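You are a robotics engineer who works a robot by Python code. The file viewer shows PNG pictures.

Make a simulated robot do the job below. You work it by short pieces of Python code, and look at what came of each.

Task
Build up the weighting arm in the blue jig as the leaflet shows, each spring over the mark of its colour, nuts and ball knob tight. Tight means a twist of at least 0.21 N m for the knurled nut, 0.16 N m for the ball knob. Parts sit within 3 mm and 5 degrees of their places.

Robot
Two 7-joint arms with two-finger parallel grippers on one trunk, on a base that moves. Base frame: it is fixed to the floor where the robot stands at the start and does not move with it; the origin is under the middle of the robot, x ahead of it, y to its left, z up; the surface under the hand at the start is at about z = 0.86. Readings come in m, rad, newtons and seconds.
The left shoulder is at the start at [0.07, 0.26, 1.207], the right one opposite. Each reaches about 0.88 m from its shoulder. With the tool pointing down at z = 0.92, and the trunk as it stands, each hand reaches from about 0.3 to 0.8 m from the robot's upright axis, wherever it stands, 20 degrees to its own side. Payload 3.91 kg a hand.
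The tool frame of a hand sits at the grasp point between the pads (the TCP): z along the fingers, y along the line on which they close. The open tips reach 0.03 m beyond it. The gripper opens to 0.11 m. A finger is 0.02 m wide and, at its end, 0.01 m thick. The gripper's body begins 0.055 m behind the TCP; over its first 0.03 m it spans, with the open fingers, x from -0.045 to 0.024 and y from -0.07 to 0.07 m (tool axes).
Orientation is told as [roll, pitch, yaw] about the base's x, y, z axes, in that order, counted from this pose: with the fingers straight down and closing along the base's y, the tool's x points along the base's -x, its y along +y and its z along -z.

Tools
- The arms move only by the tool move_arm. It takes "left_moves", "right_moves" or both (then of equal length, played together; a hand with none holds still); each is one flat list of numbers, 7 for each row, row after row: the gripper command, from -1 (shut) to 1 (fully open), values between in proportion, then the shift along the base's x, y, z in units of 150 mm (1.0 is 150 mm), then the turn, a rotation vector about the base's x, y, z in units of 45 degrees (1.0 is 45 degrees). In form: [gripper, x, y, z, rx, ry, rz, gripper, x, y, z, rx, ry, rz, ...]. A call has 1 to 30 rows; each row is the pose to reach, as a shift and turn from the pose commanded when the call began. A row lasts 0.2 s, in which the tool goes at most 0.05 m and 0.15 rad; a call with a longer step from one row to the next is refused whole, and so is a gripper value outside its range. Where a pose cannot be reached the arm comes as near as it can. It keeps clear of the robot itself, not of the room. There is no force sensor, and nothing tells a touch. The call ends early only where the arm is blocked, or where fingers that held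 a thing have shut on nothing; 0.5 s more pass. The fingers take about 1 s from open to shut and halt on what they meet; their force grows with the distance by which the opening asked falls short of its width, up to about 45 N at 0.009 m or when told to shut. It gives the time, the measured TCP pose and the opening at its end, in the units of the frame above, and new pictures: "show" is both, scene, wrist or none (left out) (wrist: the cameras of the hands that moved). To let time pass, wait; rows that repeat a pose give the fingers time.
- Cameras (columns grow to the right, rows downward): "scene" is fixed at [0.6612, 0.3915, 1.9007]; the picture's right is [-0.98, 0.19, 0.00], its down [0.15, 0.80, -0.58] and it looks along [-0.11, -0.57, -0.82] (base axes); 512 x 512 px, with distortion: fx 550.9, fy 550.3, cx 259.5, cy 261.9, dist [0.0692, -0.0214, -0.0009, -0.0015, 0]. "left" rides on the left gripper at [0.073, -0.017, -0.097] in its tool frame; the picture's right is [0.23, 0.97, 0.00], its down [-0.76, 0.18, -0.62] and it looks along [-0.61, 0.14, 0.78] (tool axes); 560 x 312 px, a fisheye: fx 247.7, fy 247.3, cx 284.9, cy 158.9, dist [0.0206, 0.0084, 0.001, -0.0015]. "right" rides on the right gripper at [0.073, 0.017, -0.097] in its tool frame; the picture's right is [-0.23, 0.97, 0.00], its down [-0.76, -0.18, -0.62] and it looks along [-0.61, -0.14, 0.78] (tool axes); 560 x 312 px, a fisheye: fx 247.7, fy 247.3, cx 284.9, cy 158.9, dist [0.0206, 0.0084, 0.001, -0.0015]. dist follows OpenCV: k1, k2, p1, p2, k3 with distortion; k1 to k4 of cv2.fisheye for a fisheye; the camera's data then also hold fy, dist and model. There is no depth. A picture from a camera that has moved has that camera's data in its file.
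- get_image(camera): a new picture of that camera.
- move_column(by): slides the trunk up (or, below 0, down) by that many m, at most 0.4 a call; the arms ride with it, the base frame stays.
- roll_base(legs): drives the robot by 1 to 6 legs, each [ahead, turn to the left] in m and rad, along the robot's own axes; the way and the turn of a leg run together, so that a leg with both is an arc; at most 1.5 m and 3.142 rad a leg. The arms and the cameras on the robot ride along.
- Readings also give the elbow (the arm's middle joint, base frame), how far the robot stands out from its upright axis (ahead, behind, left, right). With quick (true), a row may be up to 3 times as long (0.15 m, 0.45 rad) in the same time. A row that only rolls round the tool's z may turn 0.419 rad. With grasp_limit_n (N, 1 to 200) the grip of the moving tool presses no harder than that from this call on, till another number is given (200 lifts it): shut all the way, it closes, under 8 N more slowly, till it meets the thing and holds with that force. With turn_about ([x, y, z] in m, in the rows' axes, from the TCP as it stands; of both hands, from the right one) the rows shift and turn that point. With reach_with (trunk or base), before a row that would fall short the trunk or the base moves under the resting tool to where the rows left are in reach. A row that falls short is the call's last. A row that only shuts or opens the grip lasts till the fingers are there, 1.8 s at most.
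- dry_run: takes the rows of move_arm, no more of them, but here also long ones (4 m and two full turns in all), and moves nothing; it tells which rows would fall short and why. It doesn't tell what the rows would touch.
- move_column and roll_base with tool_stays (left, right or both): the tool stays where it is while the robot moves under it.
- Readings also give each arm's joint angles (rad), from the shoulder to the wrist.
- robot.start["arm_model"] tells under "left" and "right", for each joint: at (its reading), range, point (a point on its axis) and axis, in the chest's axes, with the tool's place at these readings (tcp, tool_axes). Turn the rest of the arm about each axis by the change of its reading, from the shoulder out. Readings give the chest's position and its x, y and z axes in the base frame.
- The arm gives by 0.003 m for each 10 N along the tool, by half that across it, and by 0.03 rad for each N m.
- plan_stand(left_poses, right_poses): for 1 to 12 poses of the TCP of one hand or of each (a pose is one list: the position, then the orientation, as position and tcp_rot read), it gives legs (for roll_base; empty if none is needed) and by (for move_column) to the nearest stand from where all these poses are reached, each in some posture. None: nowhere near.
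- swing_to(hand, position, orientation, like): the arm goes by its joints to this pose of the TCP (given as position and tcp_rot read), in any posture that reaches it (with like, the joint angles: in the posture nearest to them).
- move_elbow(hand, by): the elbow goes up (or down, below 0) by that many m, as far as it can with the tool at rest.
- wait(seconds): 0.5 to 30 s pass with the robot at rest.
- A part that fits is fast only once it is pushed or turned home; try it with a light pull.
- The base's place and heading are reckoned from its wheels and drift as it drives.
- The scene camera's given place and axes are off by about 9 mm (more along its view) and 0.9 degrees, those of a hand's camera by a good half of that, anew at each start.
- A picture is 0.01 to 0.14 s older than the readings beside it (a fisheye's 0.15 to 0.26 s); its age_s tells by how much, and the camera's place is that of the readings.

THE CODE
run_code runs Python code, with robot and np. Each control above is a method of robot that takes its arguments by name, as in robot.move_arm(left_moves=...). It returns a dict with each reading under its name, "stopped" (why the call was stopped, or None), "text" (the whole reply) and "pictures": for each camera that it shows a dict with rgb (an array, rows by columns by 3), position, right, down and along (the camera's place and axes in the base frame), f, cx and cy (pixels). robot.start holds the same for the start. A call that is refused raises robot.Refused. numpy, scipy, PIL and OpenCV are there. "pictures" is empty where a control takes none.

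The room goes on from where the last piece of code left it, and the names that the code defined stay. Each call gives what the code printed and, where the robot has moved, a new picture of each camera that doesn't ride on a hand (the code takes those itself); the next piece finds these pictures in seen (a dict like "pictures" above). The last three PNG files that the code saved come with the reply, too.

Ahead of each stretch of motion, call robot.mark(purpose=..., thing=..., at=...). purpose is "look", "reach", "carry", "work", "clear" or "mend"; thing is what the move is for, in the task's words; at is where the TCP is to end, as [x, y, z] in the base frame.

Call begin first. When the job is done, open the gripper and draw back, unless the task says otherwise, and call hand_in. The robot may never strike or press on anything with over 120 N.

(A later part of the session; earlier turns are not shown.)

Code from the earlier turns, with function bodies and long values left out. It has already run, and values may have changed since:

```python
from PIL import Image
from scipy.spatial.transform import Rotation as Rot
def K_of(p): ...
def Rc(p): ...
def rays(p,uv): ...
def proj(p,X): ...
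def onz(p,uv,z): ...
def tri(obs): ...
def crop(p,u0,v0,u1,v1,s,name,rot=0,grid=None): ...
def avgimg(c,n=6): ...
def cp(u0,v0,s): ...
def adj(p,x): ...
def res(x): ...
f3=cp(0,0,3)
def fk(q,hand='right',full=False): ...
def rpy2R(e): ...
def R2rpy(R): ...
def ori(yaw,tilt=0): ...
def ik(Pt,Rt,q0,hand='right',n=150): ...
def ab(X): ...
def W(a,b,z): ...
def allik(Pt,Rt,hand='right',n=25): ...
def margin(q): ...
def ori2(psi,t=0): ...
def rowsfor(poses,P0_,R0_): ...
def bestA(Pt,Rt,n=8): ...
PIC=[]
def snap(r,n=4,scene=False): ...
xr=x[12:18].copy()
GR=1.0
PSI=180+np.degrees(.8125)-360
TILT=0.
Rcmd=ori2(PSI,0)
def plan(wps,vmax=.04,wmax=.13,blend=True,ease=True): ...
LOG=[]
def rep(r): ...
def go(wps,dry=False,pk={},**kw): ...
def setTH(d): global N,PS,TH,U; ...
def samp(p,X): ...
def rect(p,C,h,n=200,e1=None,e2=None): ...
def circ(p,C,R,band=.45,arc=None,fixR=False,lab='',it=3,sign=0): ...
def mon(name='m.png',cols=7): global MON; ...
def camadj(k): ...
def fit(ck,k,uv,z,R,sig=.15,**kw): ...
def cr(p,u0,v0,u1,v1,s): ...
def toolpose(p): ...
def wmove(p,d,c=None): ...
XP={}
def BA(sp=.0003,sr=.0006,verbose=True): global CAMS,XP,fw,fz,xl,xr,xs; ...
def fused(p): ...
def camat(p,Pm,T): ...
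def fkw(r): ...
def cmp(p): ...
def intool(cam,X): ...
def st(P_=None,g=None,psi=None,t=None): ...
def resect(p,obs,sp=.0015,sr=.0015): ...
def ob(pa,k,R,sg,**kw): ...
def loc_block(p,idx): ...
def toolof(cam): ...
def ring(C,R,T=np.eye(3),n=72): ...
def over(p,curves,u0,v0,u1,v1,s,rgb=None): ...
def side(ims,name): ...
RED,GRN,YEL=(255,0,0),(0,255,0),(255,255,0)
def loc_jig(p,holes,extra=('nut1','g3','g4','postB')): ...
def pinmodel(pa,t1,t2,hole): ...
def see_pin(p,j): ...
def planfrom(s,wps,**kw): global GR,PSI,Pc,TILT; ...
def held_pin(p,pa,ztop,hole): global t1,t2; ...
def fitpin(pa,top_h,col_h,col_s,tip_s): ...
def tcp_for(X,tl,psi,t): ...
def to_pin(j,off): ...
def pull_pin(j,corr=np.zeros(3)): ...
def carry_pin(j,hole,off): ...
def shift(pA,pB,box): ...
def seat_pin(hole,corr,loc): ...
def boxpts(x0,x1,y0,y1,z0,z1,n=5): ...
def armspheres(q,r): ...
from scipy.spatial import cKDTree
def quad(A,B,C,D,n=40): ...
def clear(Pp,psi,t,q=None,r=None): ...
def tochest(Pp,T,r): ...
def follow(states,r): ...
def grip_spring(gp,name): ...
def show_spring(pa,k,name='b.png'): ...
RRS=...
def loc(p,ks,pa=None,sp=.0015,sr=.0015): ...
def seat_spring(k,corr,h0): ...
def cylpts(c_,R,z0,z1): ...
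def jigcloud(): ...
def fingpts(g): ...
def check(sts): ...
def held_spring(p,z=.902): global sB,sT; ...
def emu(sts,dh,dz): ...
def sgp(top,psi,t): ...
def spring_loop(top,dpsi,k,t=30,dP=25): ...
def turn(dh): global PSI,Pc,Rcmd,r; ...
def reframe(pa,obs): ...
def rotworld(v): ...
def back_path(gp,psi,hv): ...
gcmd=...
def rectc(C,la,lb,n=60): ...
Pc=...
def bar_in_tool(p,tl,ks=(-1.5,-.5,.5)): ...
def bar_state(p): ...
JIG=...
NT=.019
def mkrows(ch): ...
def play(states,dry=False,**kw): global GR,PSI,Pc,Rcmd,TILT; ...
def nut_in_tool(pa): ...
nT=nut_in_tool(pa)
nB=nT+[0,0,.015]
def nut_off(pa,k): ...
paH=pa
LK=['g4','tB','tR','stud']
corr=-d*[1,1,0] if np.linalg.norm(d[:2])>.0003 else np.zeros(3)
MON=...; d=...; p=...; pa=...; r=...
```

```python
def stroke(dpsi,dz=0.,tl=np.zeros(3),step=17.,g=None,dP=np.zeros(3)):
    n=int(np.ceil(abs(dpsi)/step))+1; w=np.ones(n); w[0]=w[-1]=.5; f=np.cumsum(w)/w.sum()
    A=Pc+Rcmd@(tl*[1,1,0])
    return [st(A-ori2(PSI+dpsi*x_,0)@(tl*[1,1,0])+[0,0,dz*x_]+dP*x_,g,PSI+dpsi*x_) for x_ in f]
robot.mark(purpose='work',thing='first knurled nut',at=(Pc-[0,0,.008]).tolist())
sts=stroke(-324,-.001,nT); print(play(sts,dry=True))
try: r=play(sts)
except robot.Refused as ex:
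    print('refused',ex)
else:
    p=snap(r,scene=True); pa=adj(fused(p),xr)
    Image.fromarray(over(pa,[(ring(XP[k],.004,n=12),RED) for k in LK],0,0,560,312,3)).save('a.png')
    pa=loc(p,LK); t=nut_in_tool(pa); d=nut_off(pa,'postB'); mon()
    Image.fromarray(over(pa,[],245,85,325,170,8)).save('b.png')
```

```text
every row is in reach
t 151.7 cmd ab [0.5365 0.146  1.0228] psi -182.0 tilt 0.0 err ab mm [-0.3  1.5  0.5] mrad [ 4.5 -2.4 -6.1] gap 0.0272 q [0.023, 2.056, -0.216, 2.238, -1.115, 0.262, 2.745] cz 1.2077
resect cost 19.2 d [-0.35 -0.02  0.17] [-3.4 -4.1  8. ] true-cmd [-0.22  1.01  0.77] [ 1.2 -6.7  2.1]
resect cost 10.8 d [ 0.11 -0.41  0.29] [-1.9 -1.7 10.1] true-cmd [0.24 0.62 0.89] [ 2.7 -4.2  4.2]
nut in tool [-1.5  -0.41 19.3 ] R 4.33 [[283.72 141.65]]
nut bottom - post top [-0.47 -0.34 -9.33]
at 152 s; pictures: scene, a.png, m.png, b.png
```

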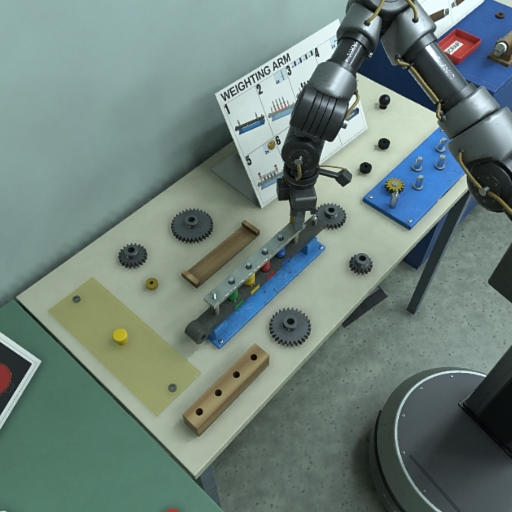

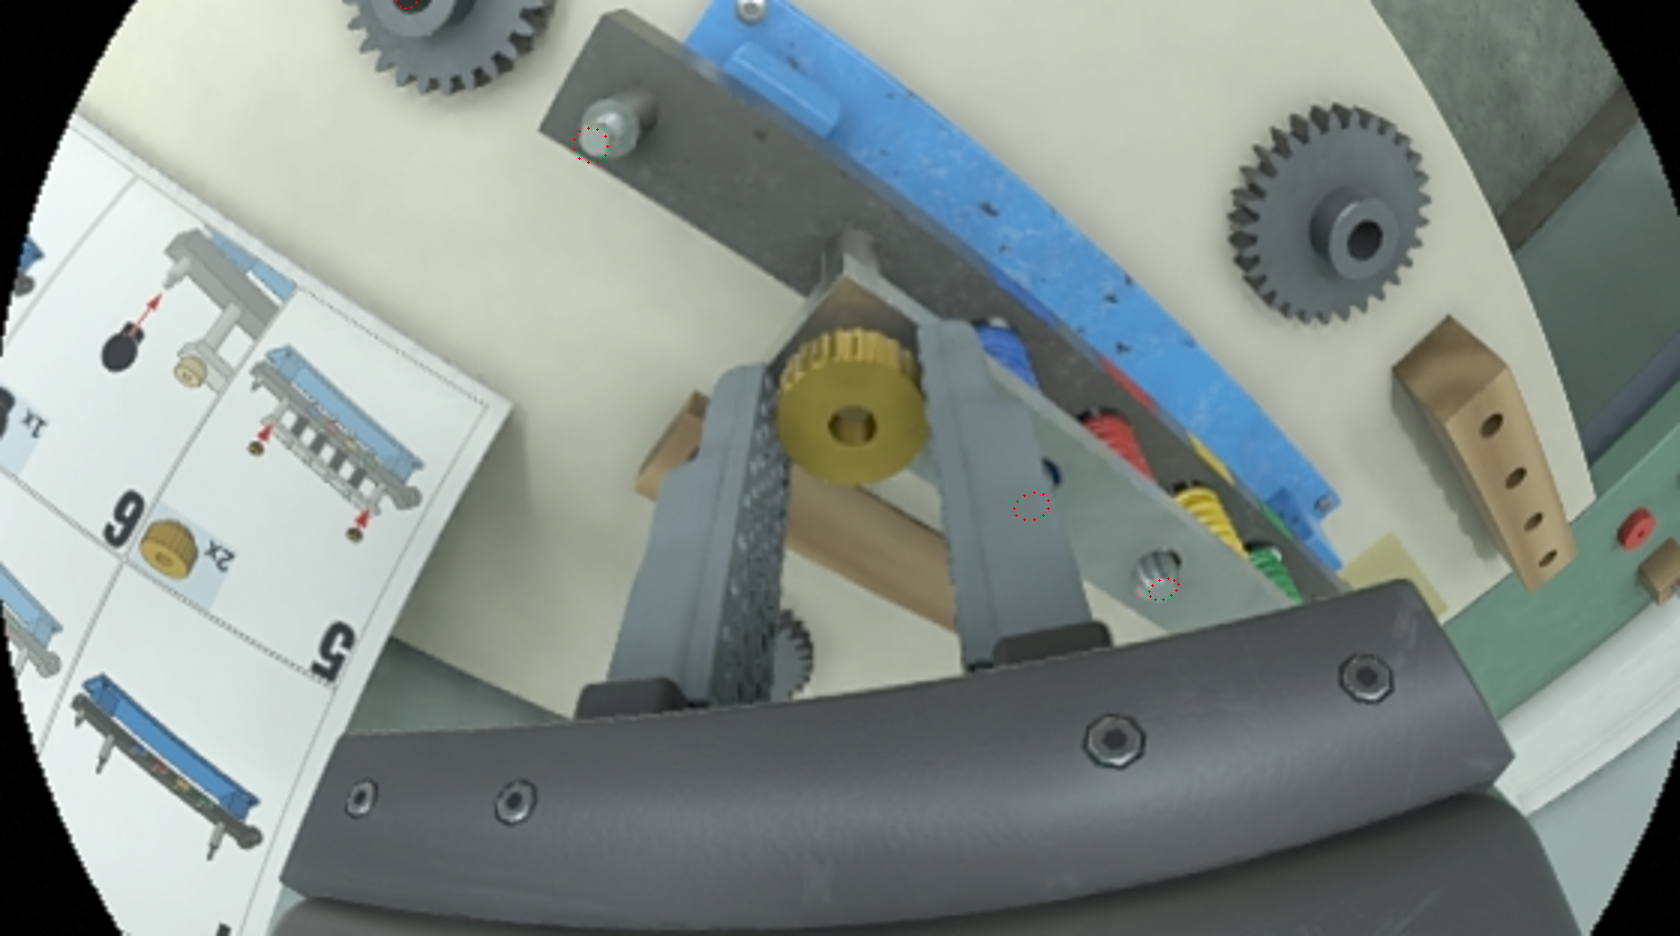

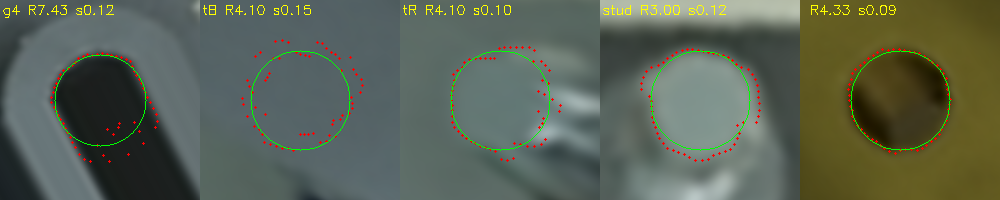

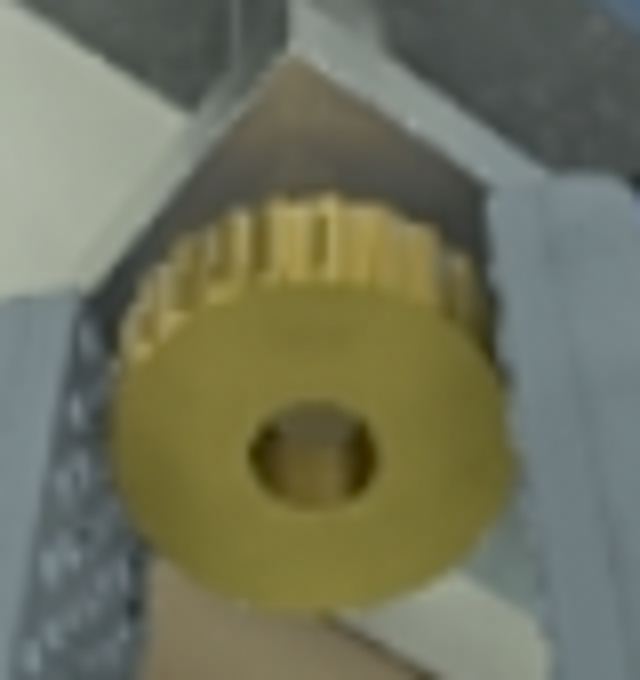

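```python
def rewind(psi,dP=np.zeros(3),gap=.04):
    g_=gcmd(gap); r=play([st(g=g_)]+stroke(psi-PSI,g=g_,step=23,dP=dP)); return snap(r,scene=True)
def nut_height(pa,k,z0):
    C,R=circ(pa,XP[k]*[1,1,0]+[0,0,z0],.0043,sign=1,band=.45); d=C-pa['position']; w=XP[k]-pa['position']; s_=(w[:2]@d[:2])/(d[:2]@d[:2]); X=pa['position']+s_*d
    print('nut top',(ab(X-XP[k])*1e3).round(2),'z',X[2].round(4),'in tool',(intool(pa,X)*1e3).round(2),proj(pa,X).round(2)); return X
p=rewind(142,dP=Rcmd@(nT*[1,1,0])); r=p['r']
pa=loc(p,LK); X=nut_height(pa,'postB',1.004); mon()
Image.fromarray(over(pa,[(ring(XP['postB'],.003,n=16),RED)],245,85,325,170,10)).save('b.png')
```

```text
t 155.7 cmd ab [0.5375 0.1467 1.0228] psi 142.0 tilt 0.0 err ab mm [-0.7 -0.2  1.2] mrad [ 1.   0.2 -3.8] gap 0.0404 q [-0.024, 2.147, -0.284, 2.238, -0.976, 0.271, -2.913] cz 1.2074
resect cost 11.4 d [-0.5   0.09 -0.62] [ 3.2  2.4 -2.7] true-cmd [-0.73 -0.39 -0.06] [ 3.9  2.4 -4.7]
resect cost 7.5 d [-1.49 -0.02 -0.07] [ 3.6  1.9 -1.5] true-cmd [-1.72 -0.49  0.48] [ 4.3  1.9 -3.6]
nut top [-0.03  0.7   2.48] z 1.0012 in tool [-3.04  1.46 22.07] [[287.72 140.34]]
at 156 s; pictures: scene, m.png, b.png
```

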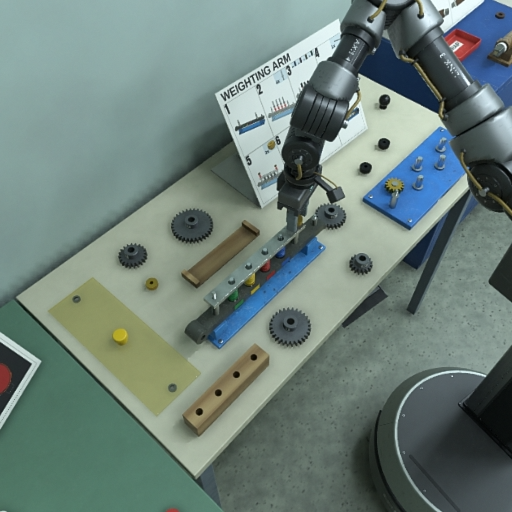

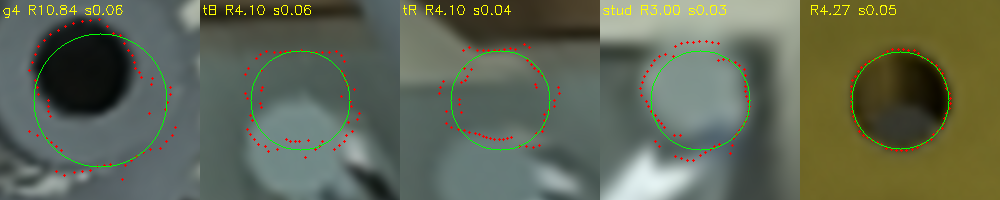

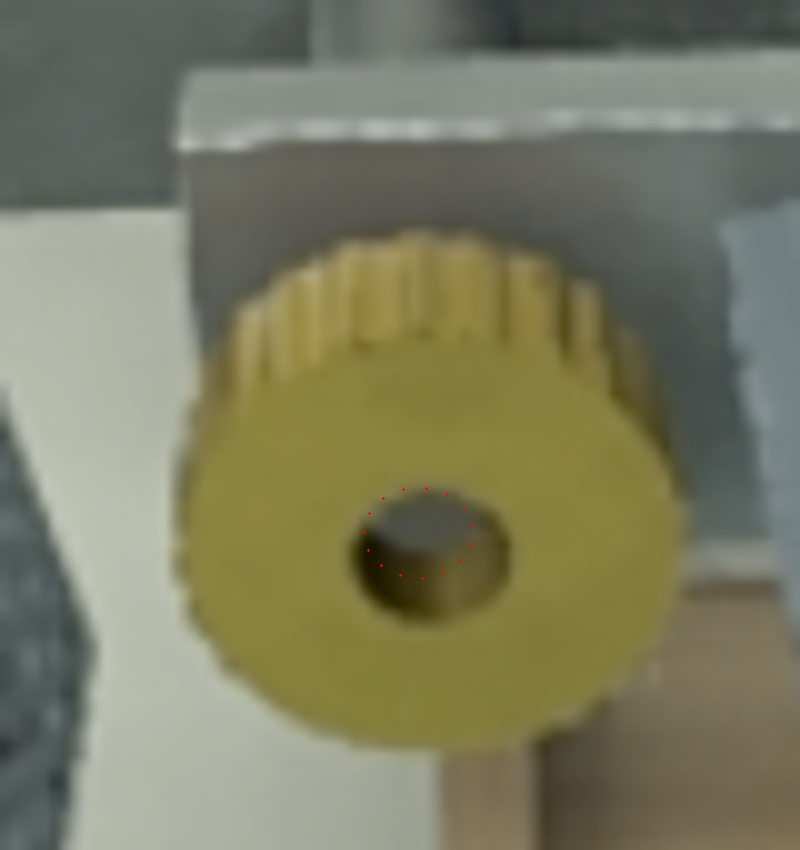

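```python
p=snap(r,scene=True); pa=adj(fused(p),xr)
Image.fromarray(over(pa,[(ring(XP[k],.004,n=12),RED) for k in LK+['postG','tG','tY','nut2']],0,0,560,312,3)).save('a.png')
q_=[q for q in PIC if 'scene' in q]
side([over(q_[-4]['scene'],[],175,195,335,355,5),over(p['scene'],[],175,195,335,355,5)],'b.png')
```

```text
at 156 s; pictures: a.png, b.png
```

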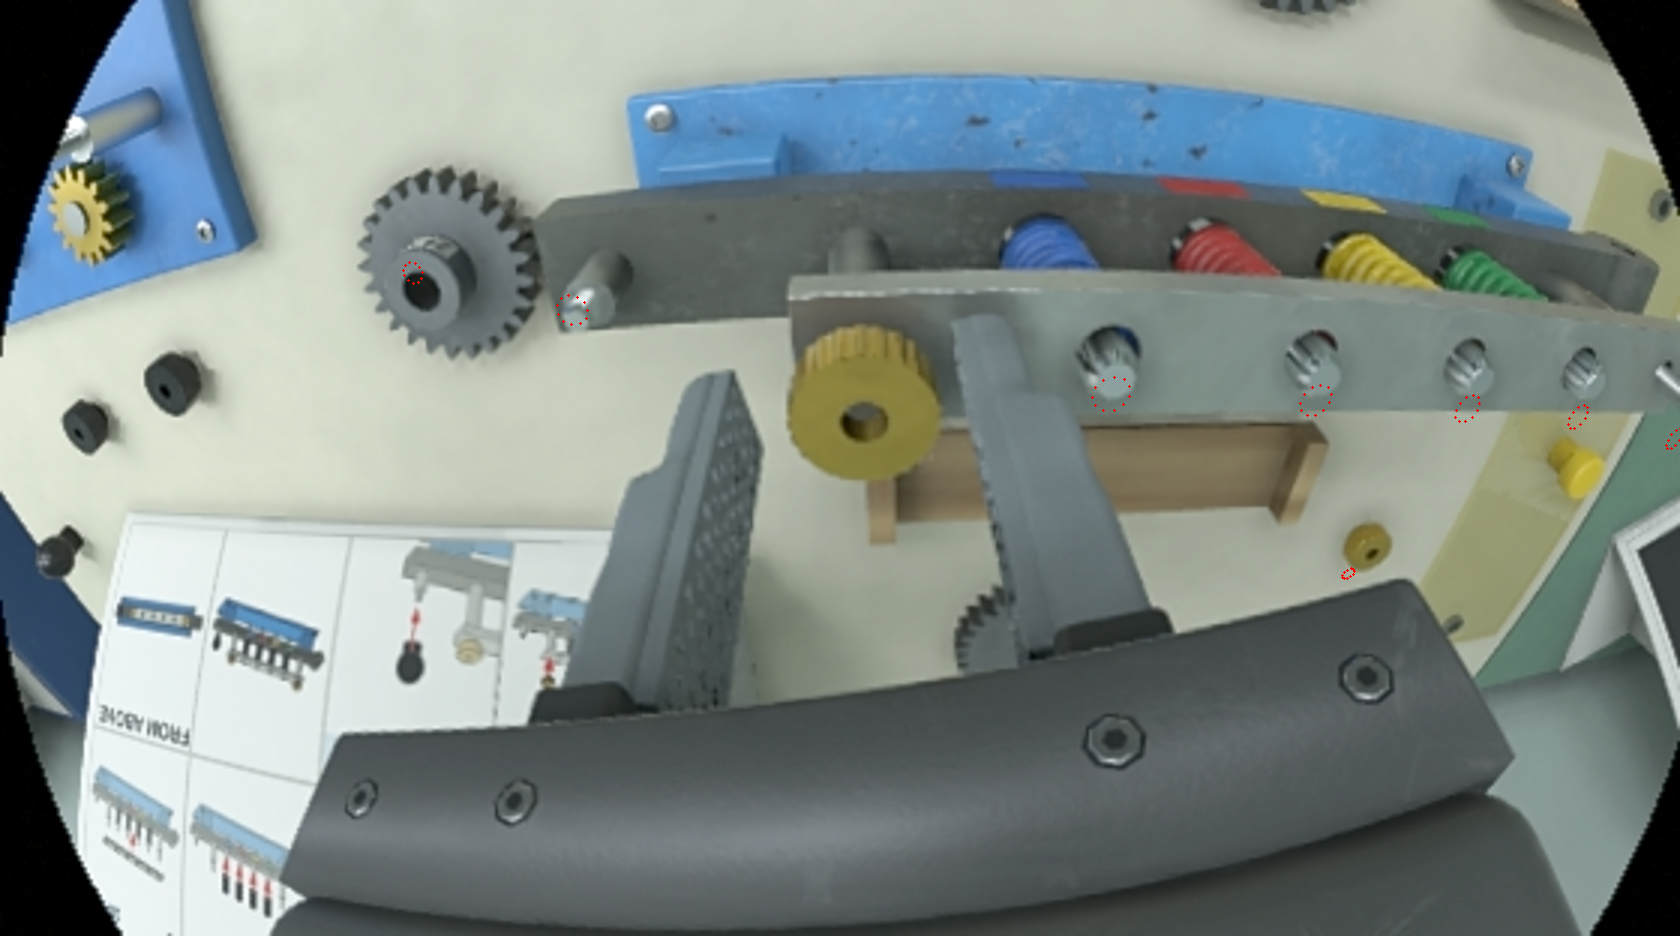

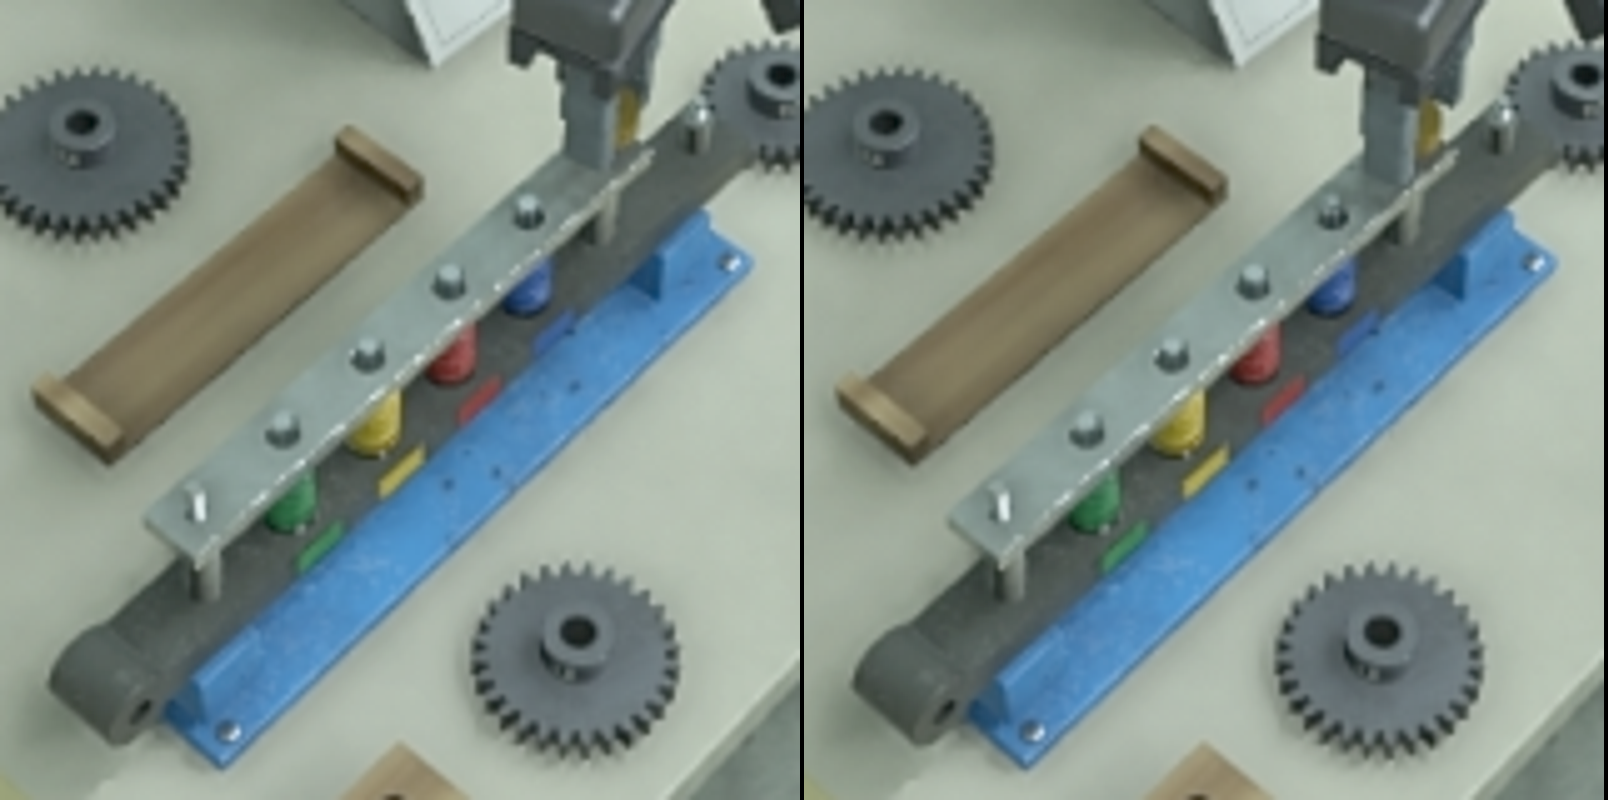

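```python
def fresh(scene=True):
    global r
    r=robot.wait(seconds=.5); rep(r); return snap(r,scene=scene)
p=fresh(); pa=loc(p,LK); X=nut_height(pa,'postB',1.004); mon()
Image.fromarray(over(pa,[(ring(XP['postB'],.003,n=16),RED)],245,85,325,170,10)).save('b.png')
```

```text
t 156.2 cmd ab [0.5375 0.1467 1.0228] psi 142.0 tilt 0.0 err ab mm [-0.8 -0.1  1.2] mrad [ 1.9  0.5 -5.8] gap 0.0404 q [-0.024, 2.147, -0.284, 2.238, -0.976, 0.271, -2.909] cz 1.2074
resect cost 0.7 d [-0.45 -0.47  0.2 ] [-0.5 -0.1  0.1] true-cmd [-0.65 -0.57  0.67] [-0.2  0.9 -4.5]
resect cost 0.7 d [-0.45 -0.48  0.2 ] [-0.5 -0.1  0.1] true-cmd [-0.65 -0.58  0.67] [-0.2  0.9 -4.5]
nut top [-0.01  0.25  5.54] z 1.0042 in tool [-1.92  1.46 19.2 ] [[287.31 141.7 ]]
at 156 s; pictures: scene, m.png, b.png
```

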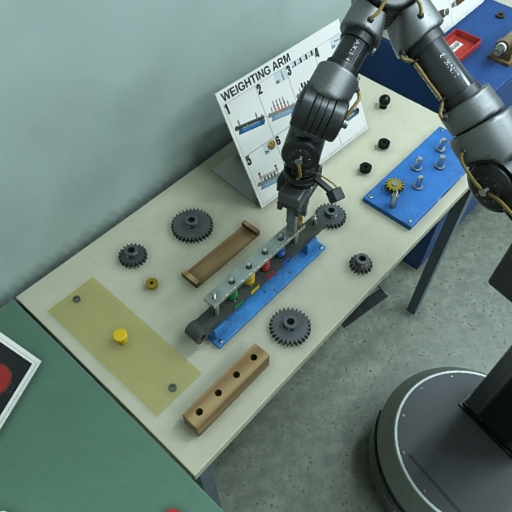

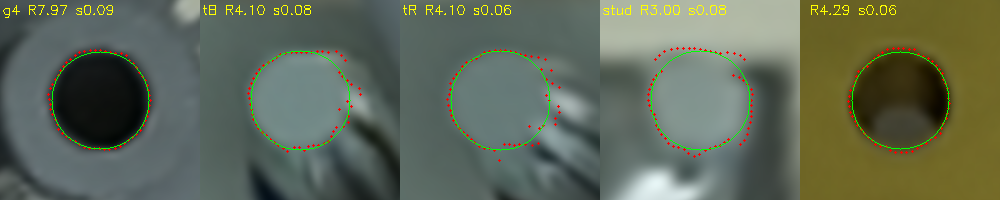

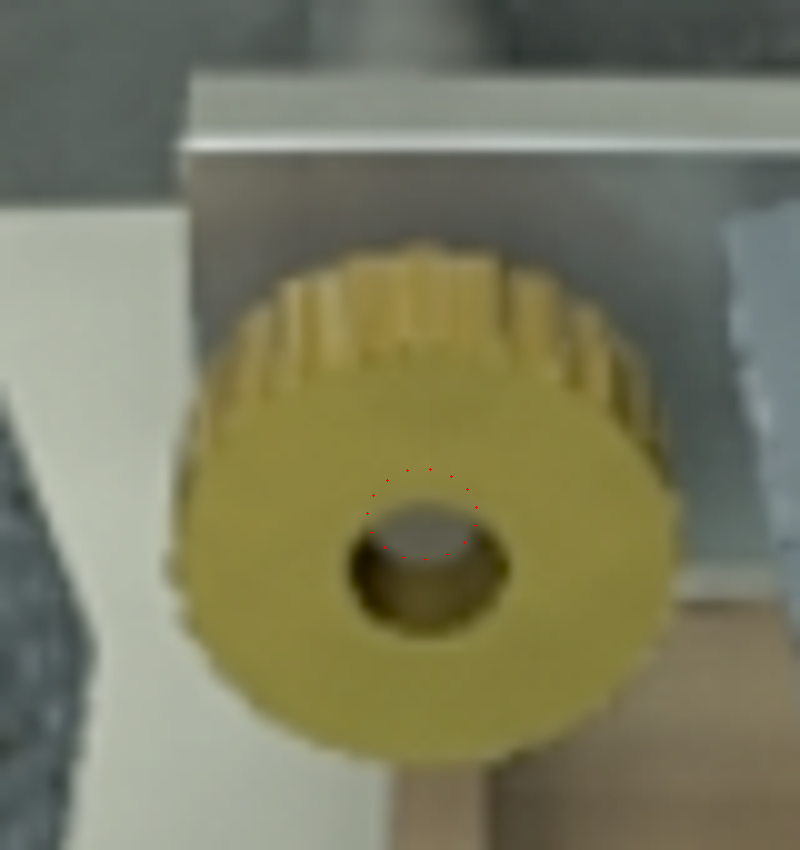

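```python
def cycle(k,X,pa,dz,F=20,sweep=-328,LK_=None,psi0=142):
    global r,p
    t=intool(pa,X); corr=Rcmd@(t-[0,0,NT]); 
    if np.linalg.norm(corr[:2])<.0006: corr[:2]=0
    if abs(corr[2])<.001: corr[2]=0
    P1=Pc+corr; pre=([st(P1)] if corr.any() else [])+[st(P1,-1)]
    sts=pre+[s+np.r_[corr,0,0,0] for s in stroke(sweep,dz,g=-1,step=20)]
    r=play(sts,grasp_limit_n=F); pE=snap(r)
    if r['stopped']: return None,None,pE
    g_=gcmd(.04); play([st(g=g_)]+stroke(psi0-PSI,g=g_,step=23)); p=fresh()
    pa=loc(p,LK_ or LK); X=nut_height(pa,k,X[2]+dz); return X,pa,pE
X,pa,pE=cycle('postB',X,pa,-.0015); mon()
side([over(pE,[],245,85,325,170,8),over(pa,[(ring(XP['postB'],.003,n=16),RED)],245,85,325,170,8)],'b.png')
```

```text
t 161.7 cmd ab [0.539  0.1486 1.0213] psi -186.0 tilt 0.0 err ab mm [-0.1 -0.4  2.3] mrad [ 2.8  1.5 -8.3] gap 0.0266 q [0.014, 2.042, -0.204, 2.225, -1.129, 0.26, 2.808] cz 1.2094
t 166.1 cmd ab [0.539  0.1486 1.0213] psi 142.0 tilt 0.0 err ab mm [-1.7  1.1  1.5] mrad [-2.9 -0.8 -0.8] gap 0.0395 q [-0.047, 2.149, -0.272, 2.224, -0.969, 0.274, -2.918] cz 1.2077
t 166.6 cmd ab [0.539  0.1486 1.0213] psi 142.0 tilt 0.0 err ab mm [-1.5  1.1  1.3] mrad [-3.4  1.2  0.2] gap 0.0395 q [-0.047, 2.149, -0.274, 2.224, -0.97, 0.274, -2.916] cz 1.2077
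resect cost 0.7 d [ 0.27  0.14 -0.06] [-0.2  0.4 -0.9] true-cmd [-0.33  0.52  0.8 ] [-3.5  1.9 -1.7]
resect cost 0.8 d [ 0.28  0.14 -0.06] [-0.2  0.4 -0.9] true-cmd [-0.33  0.52  0.8 ] [-3.5  1.9 -1.8]
nut top [0.   0.31 4.46] z 1.0032 in tool [ 0.52 -0.88 18.91] [[281.93 139.2 ]]
at 167 s; pictures: scene, m.png, b.png
```

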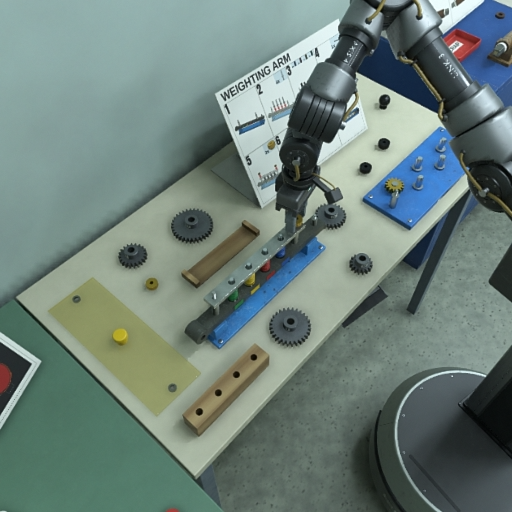

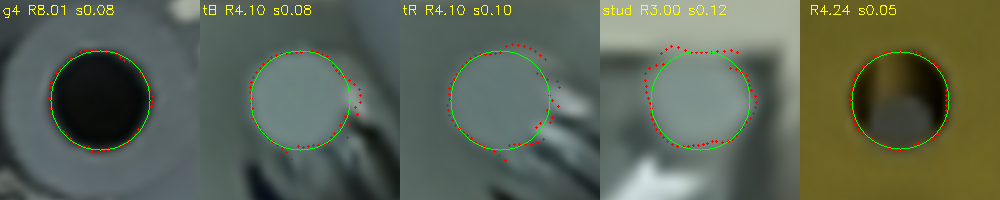

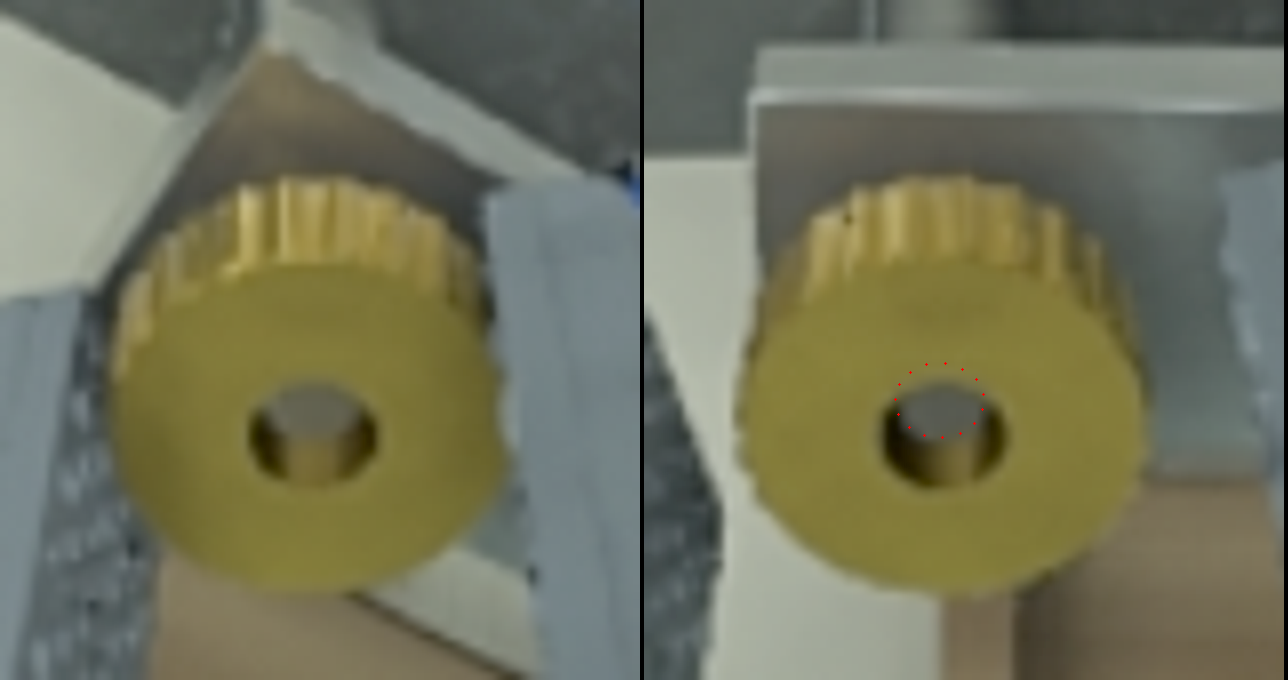

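```python
def cycle(k,X,pa,dz=-.00114,F=20,sweep=-330,LK_=None,psi0=142,gain=.5):
    global r,p
    t=intool(pa,X); corr=Rcmd@(t-[0,-.0004,NT])*gain
    if np.linalg.norm(corr[:2])<.0006: corr[:2]=0
    if abs(corr[2])<.0006: corr[2]=0
    P1=Pc+corr; pre=([st(P1)] if corr.any() else [])+[st(P1,-1)]
    sts=pre+[s+np.r_[corr,0,0,0] for s in stroke(sweep,dz,g=-1,step=22)]
    r=play(sts,grasp_limit_n=F); lagy=LOG[-1][4][2]
    if r['stopped'] or lagy>.004: return X,pa,lagy
    g_=gcmd(.038); play([st(g=g_)]+stroke(psi0-PSI,g=g_,step=23)); p=fresh()
    pa=loc(p,LK_ or LK); X=nut_height(pa,k,X[2]+dz); MON.clear(); IMS.append(over(pa,[],255,100,315,170,6)); return X,pa,lagy
IMS=[]
for it in range(4):
    z0=X[2]; X,pa,lagy=cycle('postB',X,pa)
    if lagy>.004 or r['stopped'] or z0-X[2]<.0004: break
side(IMS,'b.png')
```

```text
t 171.3 cmd ab [0.539  0.1486 1.0201] psi -188.0 tilt 0.0 err ab mm [-0.1  0.3  1.5] mrad [ 2.2  4.9 -1.4] gap 0.0264 q [0.009, 2.037, -0.206, 2.22, -1.127, 0.258, 2.831] cz 1.2088
t 175.5 cmd ab [0.539  0.1486 1.0201] psi 142.0 tilt 0.0 err ab mm [0.4 1.2 1. ] mrad [ 2.4 -1.4  1.2] gap 0.0377 q [-0.049, 2.149, -0.281, 2.227, -0.96, 0.262, -2.916] cz 1.2086
t 176.0 cmd ab [0.539  0.1486 1.0201] psi 142.0 tilt 0.0 err ab mm [0.6 1.2 0.9] mrad [ 3.2 -0.2 -3.8] gap 0.0377 q [-0.049, 2.147, -0.281, 2.227, -0.96, 0.262, -2.915] cz 1.2086
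resect cost 0.9 d [-0.5  -0.15 -0.01] [-0.9 -0.   0.1] true-cmd [-0.15  0.3   0.01] [ 0.9 -0.3 -2.8]
resect cost 0.9 d [-0.5  -0.15 -0.  ] [-0.9 -0.   0.1] true-cmd [-0.15  0.3   0.01] [ 0.9 -0.3 -2.8]
nut top [0.   0.27 3.11] z 1.0018 in tool [ 0.71 -0.73 18.34] [[282.1  139.47]]
t 180.7 cmd ab [0.539  0.1486 1.019 ] psi -188.0 tilt 0.0 err ab mm [-1.6  0.6  0.3] mrad [ 3.6  2.1 -5.4] gap 0.0264 q [0.012, 2.026, -0.195, 2.224, -1.145, 0.251, 2.838] cz 1.2087
t 184.9 cmd ab [0.539  0.1486 1.019 ] psi 142.0 tilt 0.0 err ab mm [-1.4  1.1  0.5] mrad [ 1.   0.2 -3.8] gap 0.0374 q [-0.051, 2.149, -0.281, 2.224, -0.955, 0.265, -2.913] cz 1.2082
t 185.4 cmd ab [0.539  0.1486 1.019 ] psi 142.0 tilt 0.0 err ab mm [-0.9  1.2  1.4] mrad [ 1.   0.2 -3.8] gap 0.0374 q [-0.052, 2.149, -0.281, 2.224, -0.955, 0.265, -2.915] cz 1.2082
resect cost 0.8 d [ 0.18  0.65 -0.19] [-0.1  0.2 -0.7] true-cmd [-0.3   1.21  0.6 ] [ 0.8  1.8 -3.6]
resect cost 0.8 d [ 0.19  0.65 -0.19] [-0.1  0.2 -0.7] true-cmd [-0.3   1.21  0.6 ] [ 0.8  1.8 -3.6]
nut top [0.   0.36 1.89] z 1.0006 in tool [ 0.73 -1.57 19.  ] [[280.56 139.06]]
t 189.9 cmd ab [0.5388 0.1479 1.0179] psi -188.0 tilt 0.0 err ab mm [-1.2  0.9 -0.2] mrad [ 3.5 -0.7 -6.4] gap 0.0268 q [0.003, 2.039, -0.211, 2.227, -1.119, 0.246, 2.841] cz 1.2096
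t 194.0 cmd ab [0.5388 0.1479 1.0179] psi 142.0 tilt 0.0 err ab mm [0.2 0.7 1.5] mrad [ 4.1  0.  -2.8] gap 0.0375 q [-0.047, 2.149, -0.293, 2.227, -0.949, 0.26, -2.915] cz 1.2095
t 194.5 cmd ab [0.5388 0.1479 1.0179] psi 142.0 tilt 0.0 err ab mm [0.2 0.7 1.5] mrad [ 2.9  0.7 -6.8] gap 0.0375 q [-0.047, 2.149, -0.293, 2.227, -0.949, 0.26, -2.913] cz 1.2095
resect cost 0.4 d [-0.34 -0.28  0.25] [-0.2  0.2 -0.5] true-cmd [-0.14 -0.1   0.87] [ 2.4  1.4 -7.6]
resect cost 0.4 d [-0.33 -0.29  0.24] [-0.1  0.2 -0.5] true-cmd [-0.13 -0.1   0.86] [ 2.4  1.4 -7.6]
nut top [-0.    0.06  0.73] z 0.9994 in tool [2.900e-01 1.000e-02 1.928e+01] [[283.68 138.81]]
t 199.2 cmd ab [0.5388 0.1479 1.0167] psi -188.0 tilt 0.0 err ab mm [-0.8 -0.2  1.8] mrad [-2.1  2.1  3.6] gap 0.0269 q [-0.002, 2.035, -0.195, 2.224, -1.134, 0.253, 2.833] cz 1.207
t 203.5 cmd ab [0.5388 0.1479 1.0167] psi 142.0 tilt 0.0 err ab mm [-0.7 -0.1  2.1] mrad [ 1.   0.3 -0.8] gap 0.0378 q [-0.054, 2.152, -0.283, 2.229, -0.953, 0.262, -2.913] cz 1.2066
t 204.0 cmd ab [0.5388 0.1479 1.0167] psi 142.0 tilt 0.0 err ab mm [-0.7  0.1  2. ] mrad [ 1.5 -1.7 -2.8] gap 0.0378 q [-0.054, 2.152, -0.283, 2.229, -0.953, 0.262, -2.911] cz 1.2066
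resect cost 0.9 d [-0.31  0.59  0.72] [-0.4  0.  -0.4] true-cmd [-0.94  0.61  1.74] [-0.8 -0.8 -2.7]
resect cost 0.9 d [-0.3   0.58  0.71] [-0.5  0.1 -0.5] true-cmd [-0.93  0.6   1.73] [-0.8 -0.8 -2.8]
nut top [0.   0.08 0.3 ] z 0.999 in tool [-0.29 -0.78 19.44] [[282.49 139.83]]
at 204 s; pictures: scene, b.png
```

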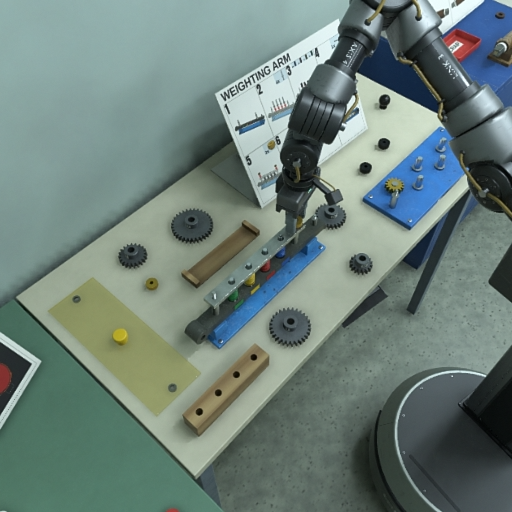

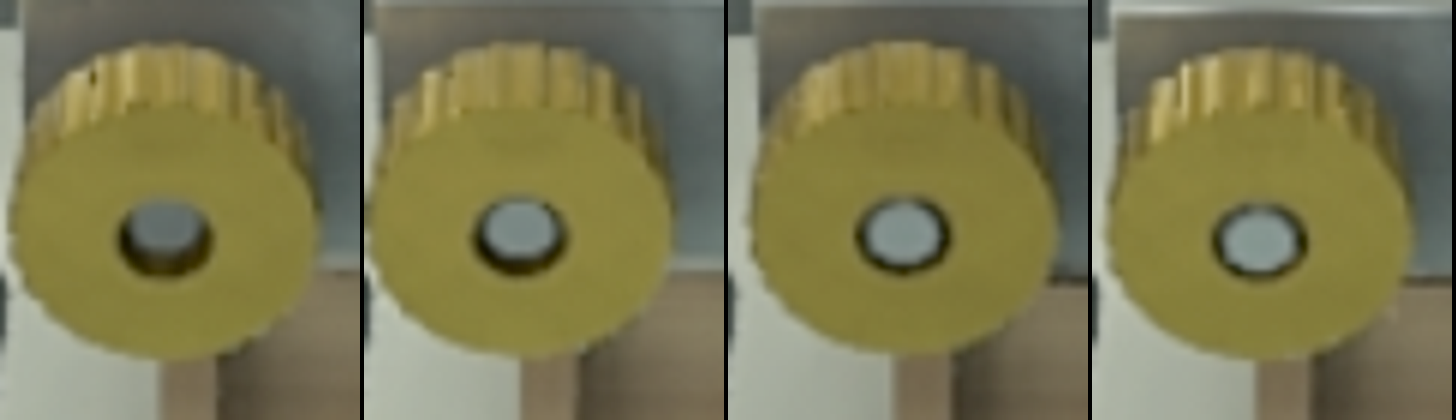

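```python
def tighten(k,X,pa,F,sweep,LK_):
    global r
    t=intool(pa,X); corr=Rcmd@((t-[0,-.0004,0])*[1,1,0])
    if np.linalg.norm(corr)<.0008: corr*=0
    P1=Pc+corr
    r=play(([st(P1)] if corr.any() else [])+[st(P1,-1)]+[s+np.r_[corr,0,0,0] for s in stroke(sweep,0,g=-1,step=7)],grasp_limit_n=F)
    p1=fresh(); a1=loc(p1,LK_,sr=.003); cmp(p1)
    r=play([st(g=gcmd(.042))]); p2=fresh(); a2=loc(p2,LK_,sr=.003); cmp(p2)
    print('spring-back mrad',Rot.from_matrix(Rc(a1)@Rc(a2).T).as_rotvec()*1e3)
    side([over(p1,[],245,85,325,170,8),over(p2,[],245,85,325,170,8)],'b.png'); return a2
pa=tighten('postB',X,pa,38,-30,['g4','tB','tR','stud']); X=nut_height(pa,'postB',X[2]); mon(cols=9)
```

```text
t 206.4 cmd ab [0.5388 0.1479 1.0167] psi 112.0 tilt 0.0 err ab mm [-0.1  1.   0.4] mrad [-3.3  3.   6.8] gap 0.0263 q [-0.045, 2.138, -0.276, 2.225, -0.976, 0.267, -2.402] cz 1.2066
t 206.9 cmd ab [0.5388 0.1479 1.0167] psi 112.0 tilt 0.0 err ab mm [-0.1  1.   0.4] mrad [-2.6  1.8 -0.2] gap 0.0262 q [-0.045, 2.138, -0.276, 2.225, -0.976, 0.265, -2.398] cz 1.2066
resect cost 1.3 d [-0.03  0.21  0.72] [-2.2 -1.4  1.9] true-cmd [-0.31  0.42  1.67] [-4.4  0.8  2.8]
resect cost 1.2 d [-0.03  0.21  0.73] [-2.2 -1.4  1.9] true-cmd [-0.3   0.42  1.67] [-4.5  0.9  2.8]
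   cam [-0.7 -0.4  2.5] [-1.8  2.7  2. ]
   tcp [-0.1  1.   0.4] [-2.6  1.8 -0.2]
   fk  [1.  0.1 1.7] [-3.   0.8  1.4]
t 207.5 cmd ab [0.5388 0.1479 1.0167] psi 112.0 tilt 0.0 err ab mm [0.  1.2 0.2] mrad [-2.4  2.7 -5.2] gap 0.0426 q [-0.045, 2.136, -0.276, 2.225, -0.976, 0.265, -2.389] cz 1.2066
t 208.1 cmd ab [0.5388 0.1479 1.0167] psi 112.0 tilt 0.0 err ab mm [0.  1.2 0.2] mrad [-2.3  2.7 -7.2] gap 0.0426 q [-0.045, 2.136, -0.276, 2.225, -0.976, 0.265, -2.388] cz 1.2066
resect cost 0.6 d [-0.14  0.05  0.82] [-1.9  0.1 -1. ] true-cmd [-0.05  0.54  1.54] [-4.7  3.2 -8.2]
resect cost 0.6 d [-0.13  0.05  0.81] [-1.9  0.1 -1. ] true-cmd [-0.03  0.54  1.53] [-4.8  3.2 -8.2]
   cam [0.3 0.3 2. ] [-3.4  3.5 -7.2]
   tcp [0.  1.2 0.2] [-2.3  2.7 -7.2]
   fk  [0.7 0.2 1.2] [-2.7  2.7 -8.7]
spring-back mrad [-1.63492356 -1.67464975 10.92749141]
nut top [0.17 0.29 0.3 ] z 0.999 in tool [ 0.08 -0.37 19.25] [[283.06 139.32]]
at 208 s; pictures: scene, b.png, m.png
```

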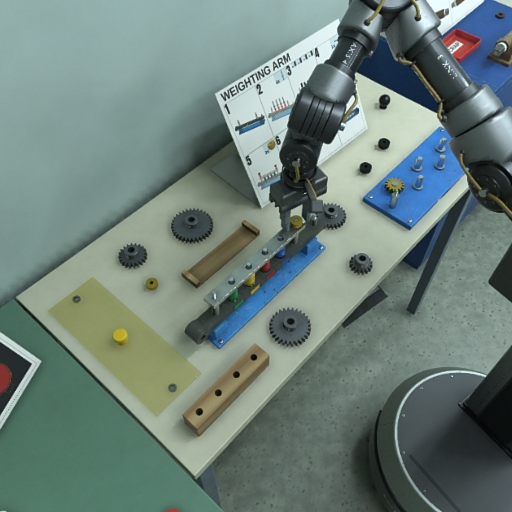

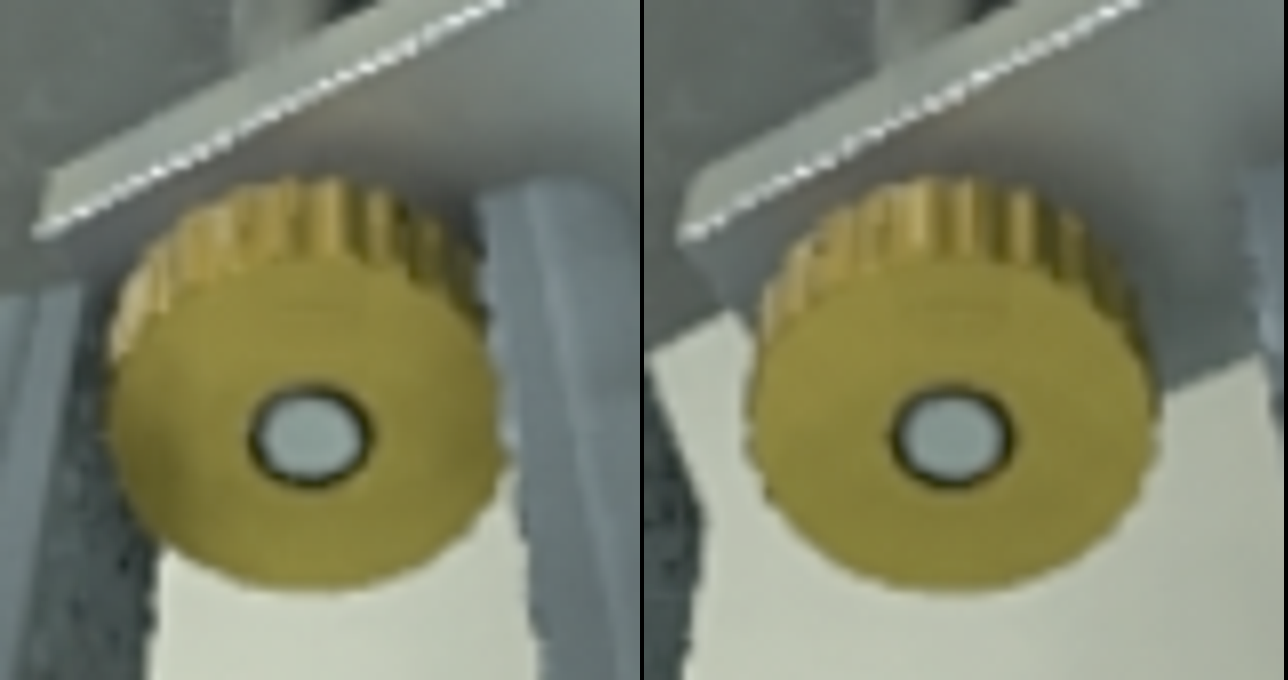

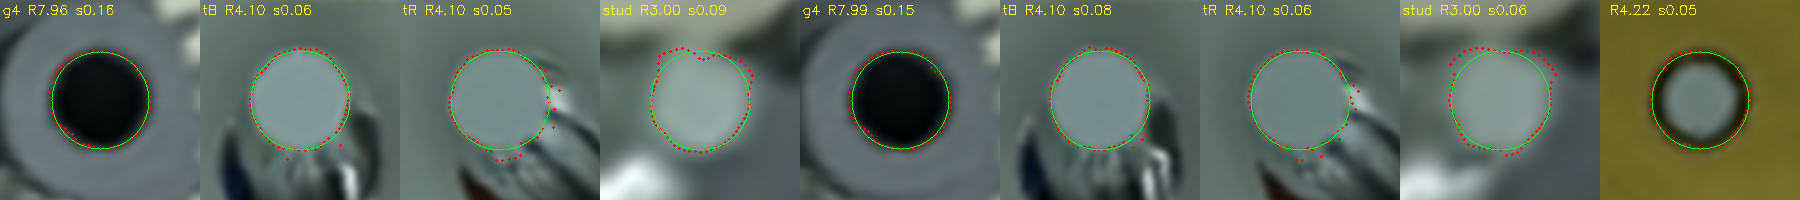

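```python
JIG=cKDTree(np.vstack([JIG.data,cylpts(ab(XP['postB']),.014,.983,.999),cylpts(ab(onz(CAMS['S'],f3(394,750),.888)[0]),.03,.86,.888)]))
for dh in [20,24,28]:
    gp=XP['nut2']+[0,0,NT]; hv=XP['postG']+[0,0,.065]
    w=[(gp+W(-.08,0,.16),125,0,0),(gp+[0,0,.08],115,0,0),(gp,115,0,0),(gp+W(-.02,0,.14),120,0,0),(hv,145,0,0),(hv-[0,0,.048],145,0,0)]
    w=[(s[:3],*s[3:]) for s in emu([np.r_[x_[0],x_[1:]] for x_ in w],dh,0)]
    sts=plan([(Pc+[0,0,.05],PSI,TILT,0)]+w); qs=follow(sts,r); print(dh,play(sts,dry=True),qs[-1][0].round(2),min(q[0][6] for q in qs))
```

```text
20 every row is in reach [-0.25  2.18 -0.34  1.76 -0.84  0.46 -2.95] -2.98197
24 every row is in reach [-0.1   2.18 -0.56  1.79 -0.79  0.46 -2.96] -2.98197
28 every row is in reach [ 0.03  2.21 -0.77  1.82 -0.72  0.46 -2.97] -2.98197
at 208 s; pictures: scene
```

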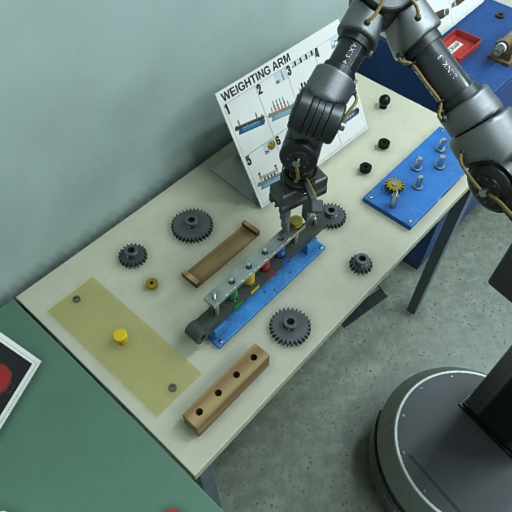

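```python
tgt=Pc+W(.08,.04,.062)
robot.mark(purpose='clear',thing='first knurled nut',at=tgt.tolist())
r=go([(Pc+[0,0,.04],PSI,0,GR,.025),(tgt,PSI-12,0,gcmd(.044))]); pV=snap(r)
robot.mark(purpose='reach',thing='second knurled nut',at=(XP['nut2']+[0,0,NT]).tolist())
turn(22); p=fresh(); pa=adj(fused(p),xr)
rotworld([0,0,.0092])
Image.fromarray(over(pa,[(ring(XP[k],RRS[k][0],n=16),RED) for k in ['g1','g2','nut2','tG','tY','tR','postG']],0,0,560,312,3)).save('a.png')
```

```text
t 209.5 cmd ab [0.6188 0.1879 1.0787] psi 100.0 tilt 0.0 err ab mm [ 0.2 -1.7  3.2] mrad [ 2.8  5.3 -5.7] gap 0.0426 q [-0.141, 2.232, -0.208, 1.841, -1.016, 0.532, -2.447] cz 1.2066
None heading [26.47536644 48.7828125 ] [-0.0688 -0.0013  0.    ] [-0.0698, -0.0001, 1.2071]
t 211.5 cmd ab [0.4771 0.4201 1.0787] psi 122.3 tilt 0.0 err ab mm [-2.  -0.1  3.7] mrad [ 3.  -0.3 -4.1] gap 0.0426 q [-0.143, 2.234, -0.206, 1.843, -1.016, 0.529, -2.443] cz 1.2071
t 212.0 cmd ab [0.4771 0.4201 1.0787] psi 122.3 tilt 0.0 err ab mm [-0.8  0.7  3.8] mrad [ 3.  -0.3 -4.1] gap 0.0426 q [-0.143, 2.234, -0.206, 1.843, -1.016, 0.529, -2.443] cz 1.2071
at 212 s; pictures: scene, a.png
```

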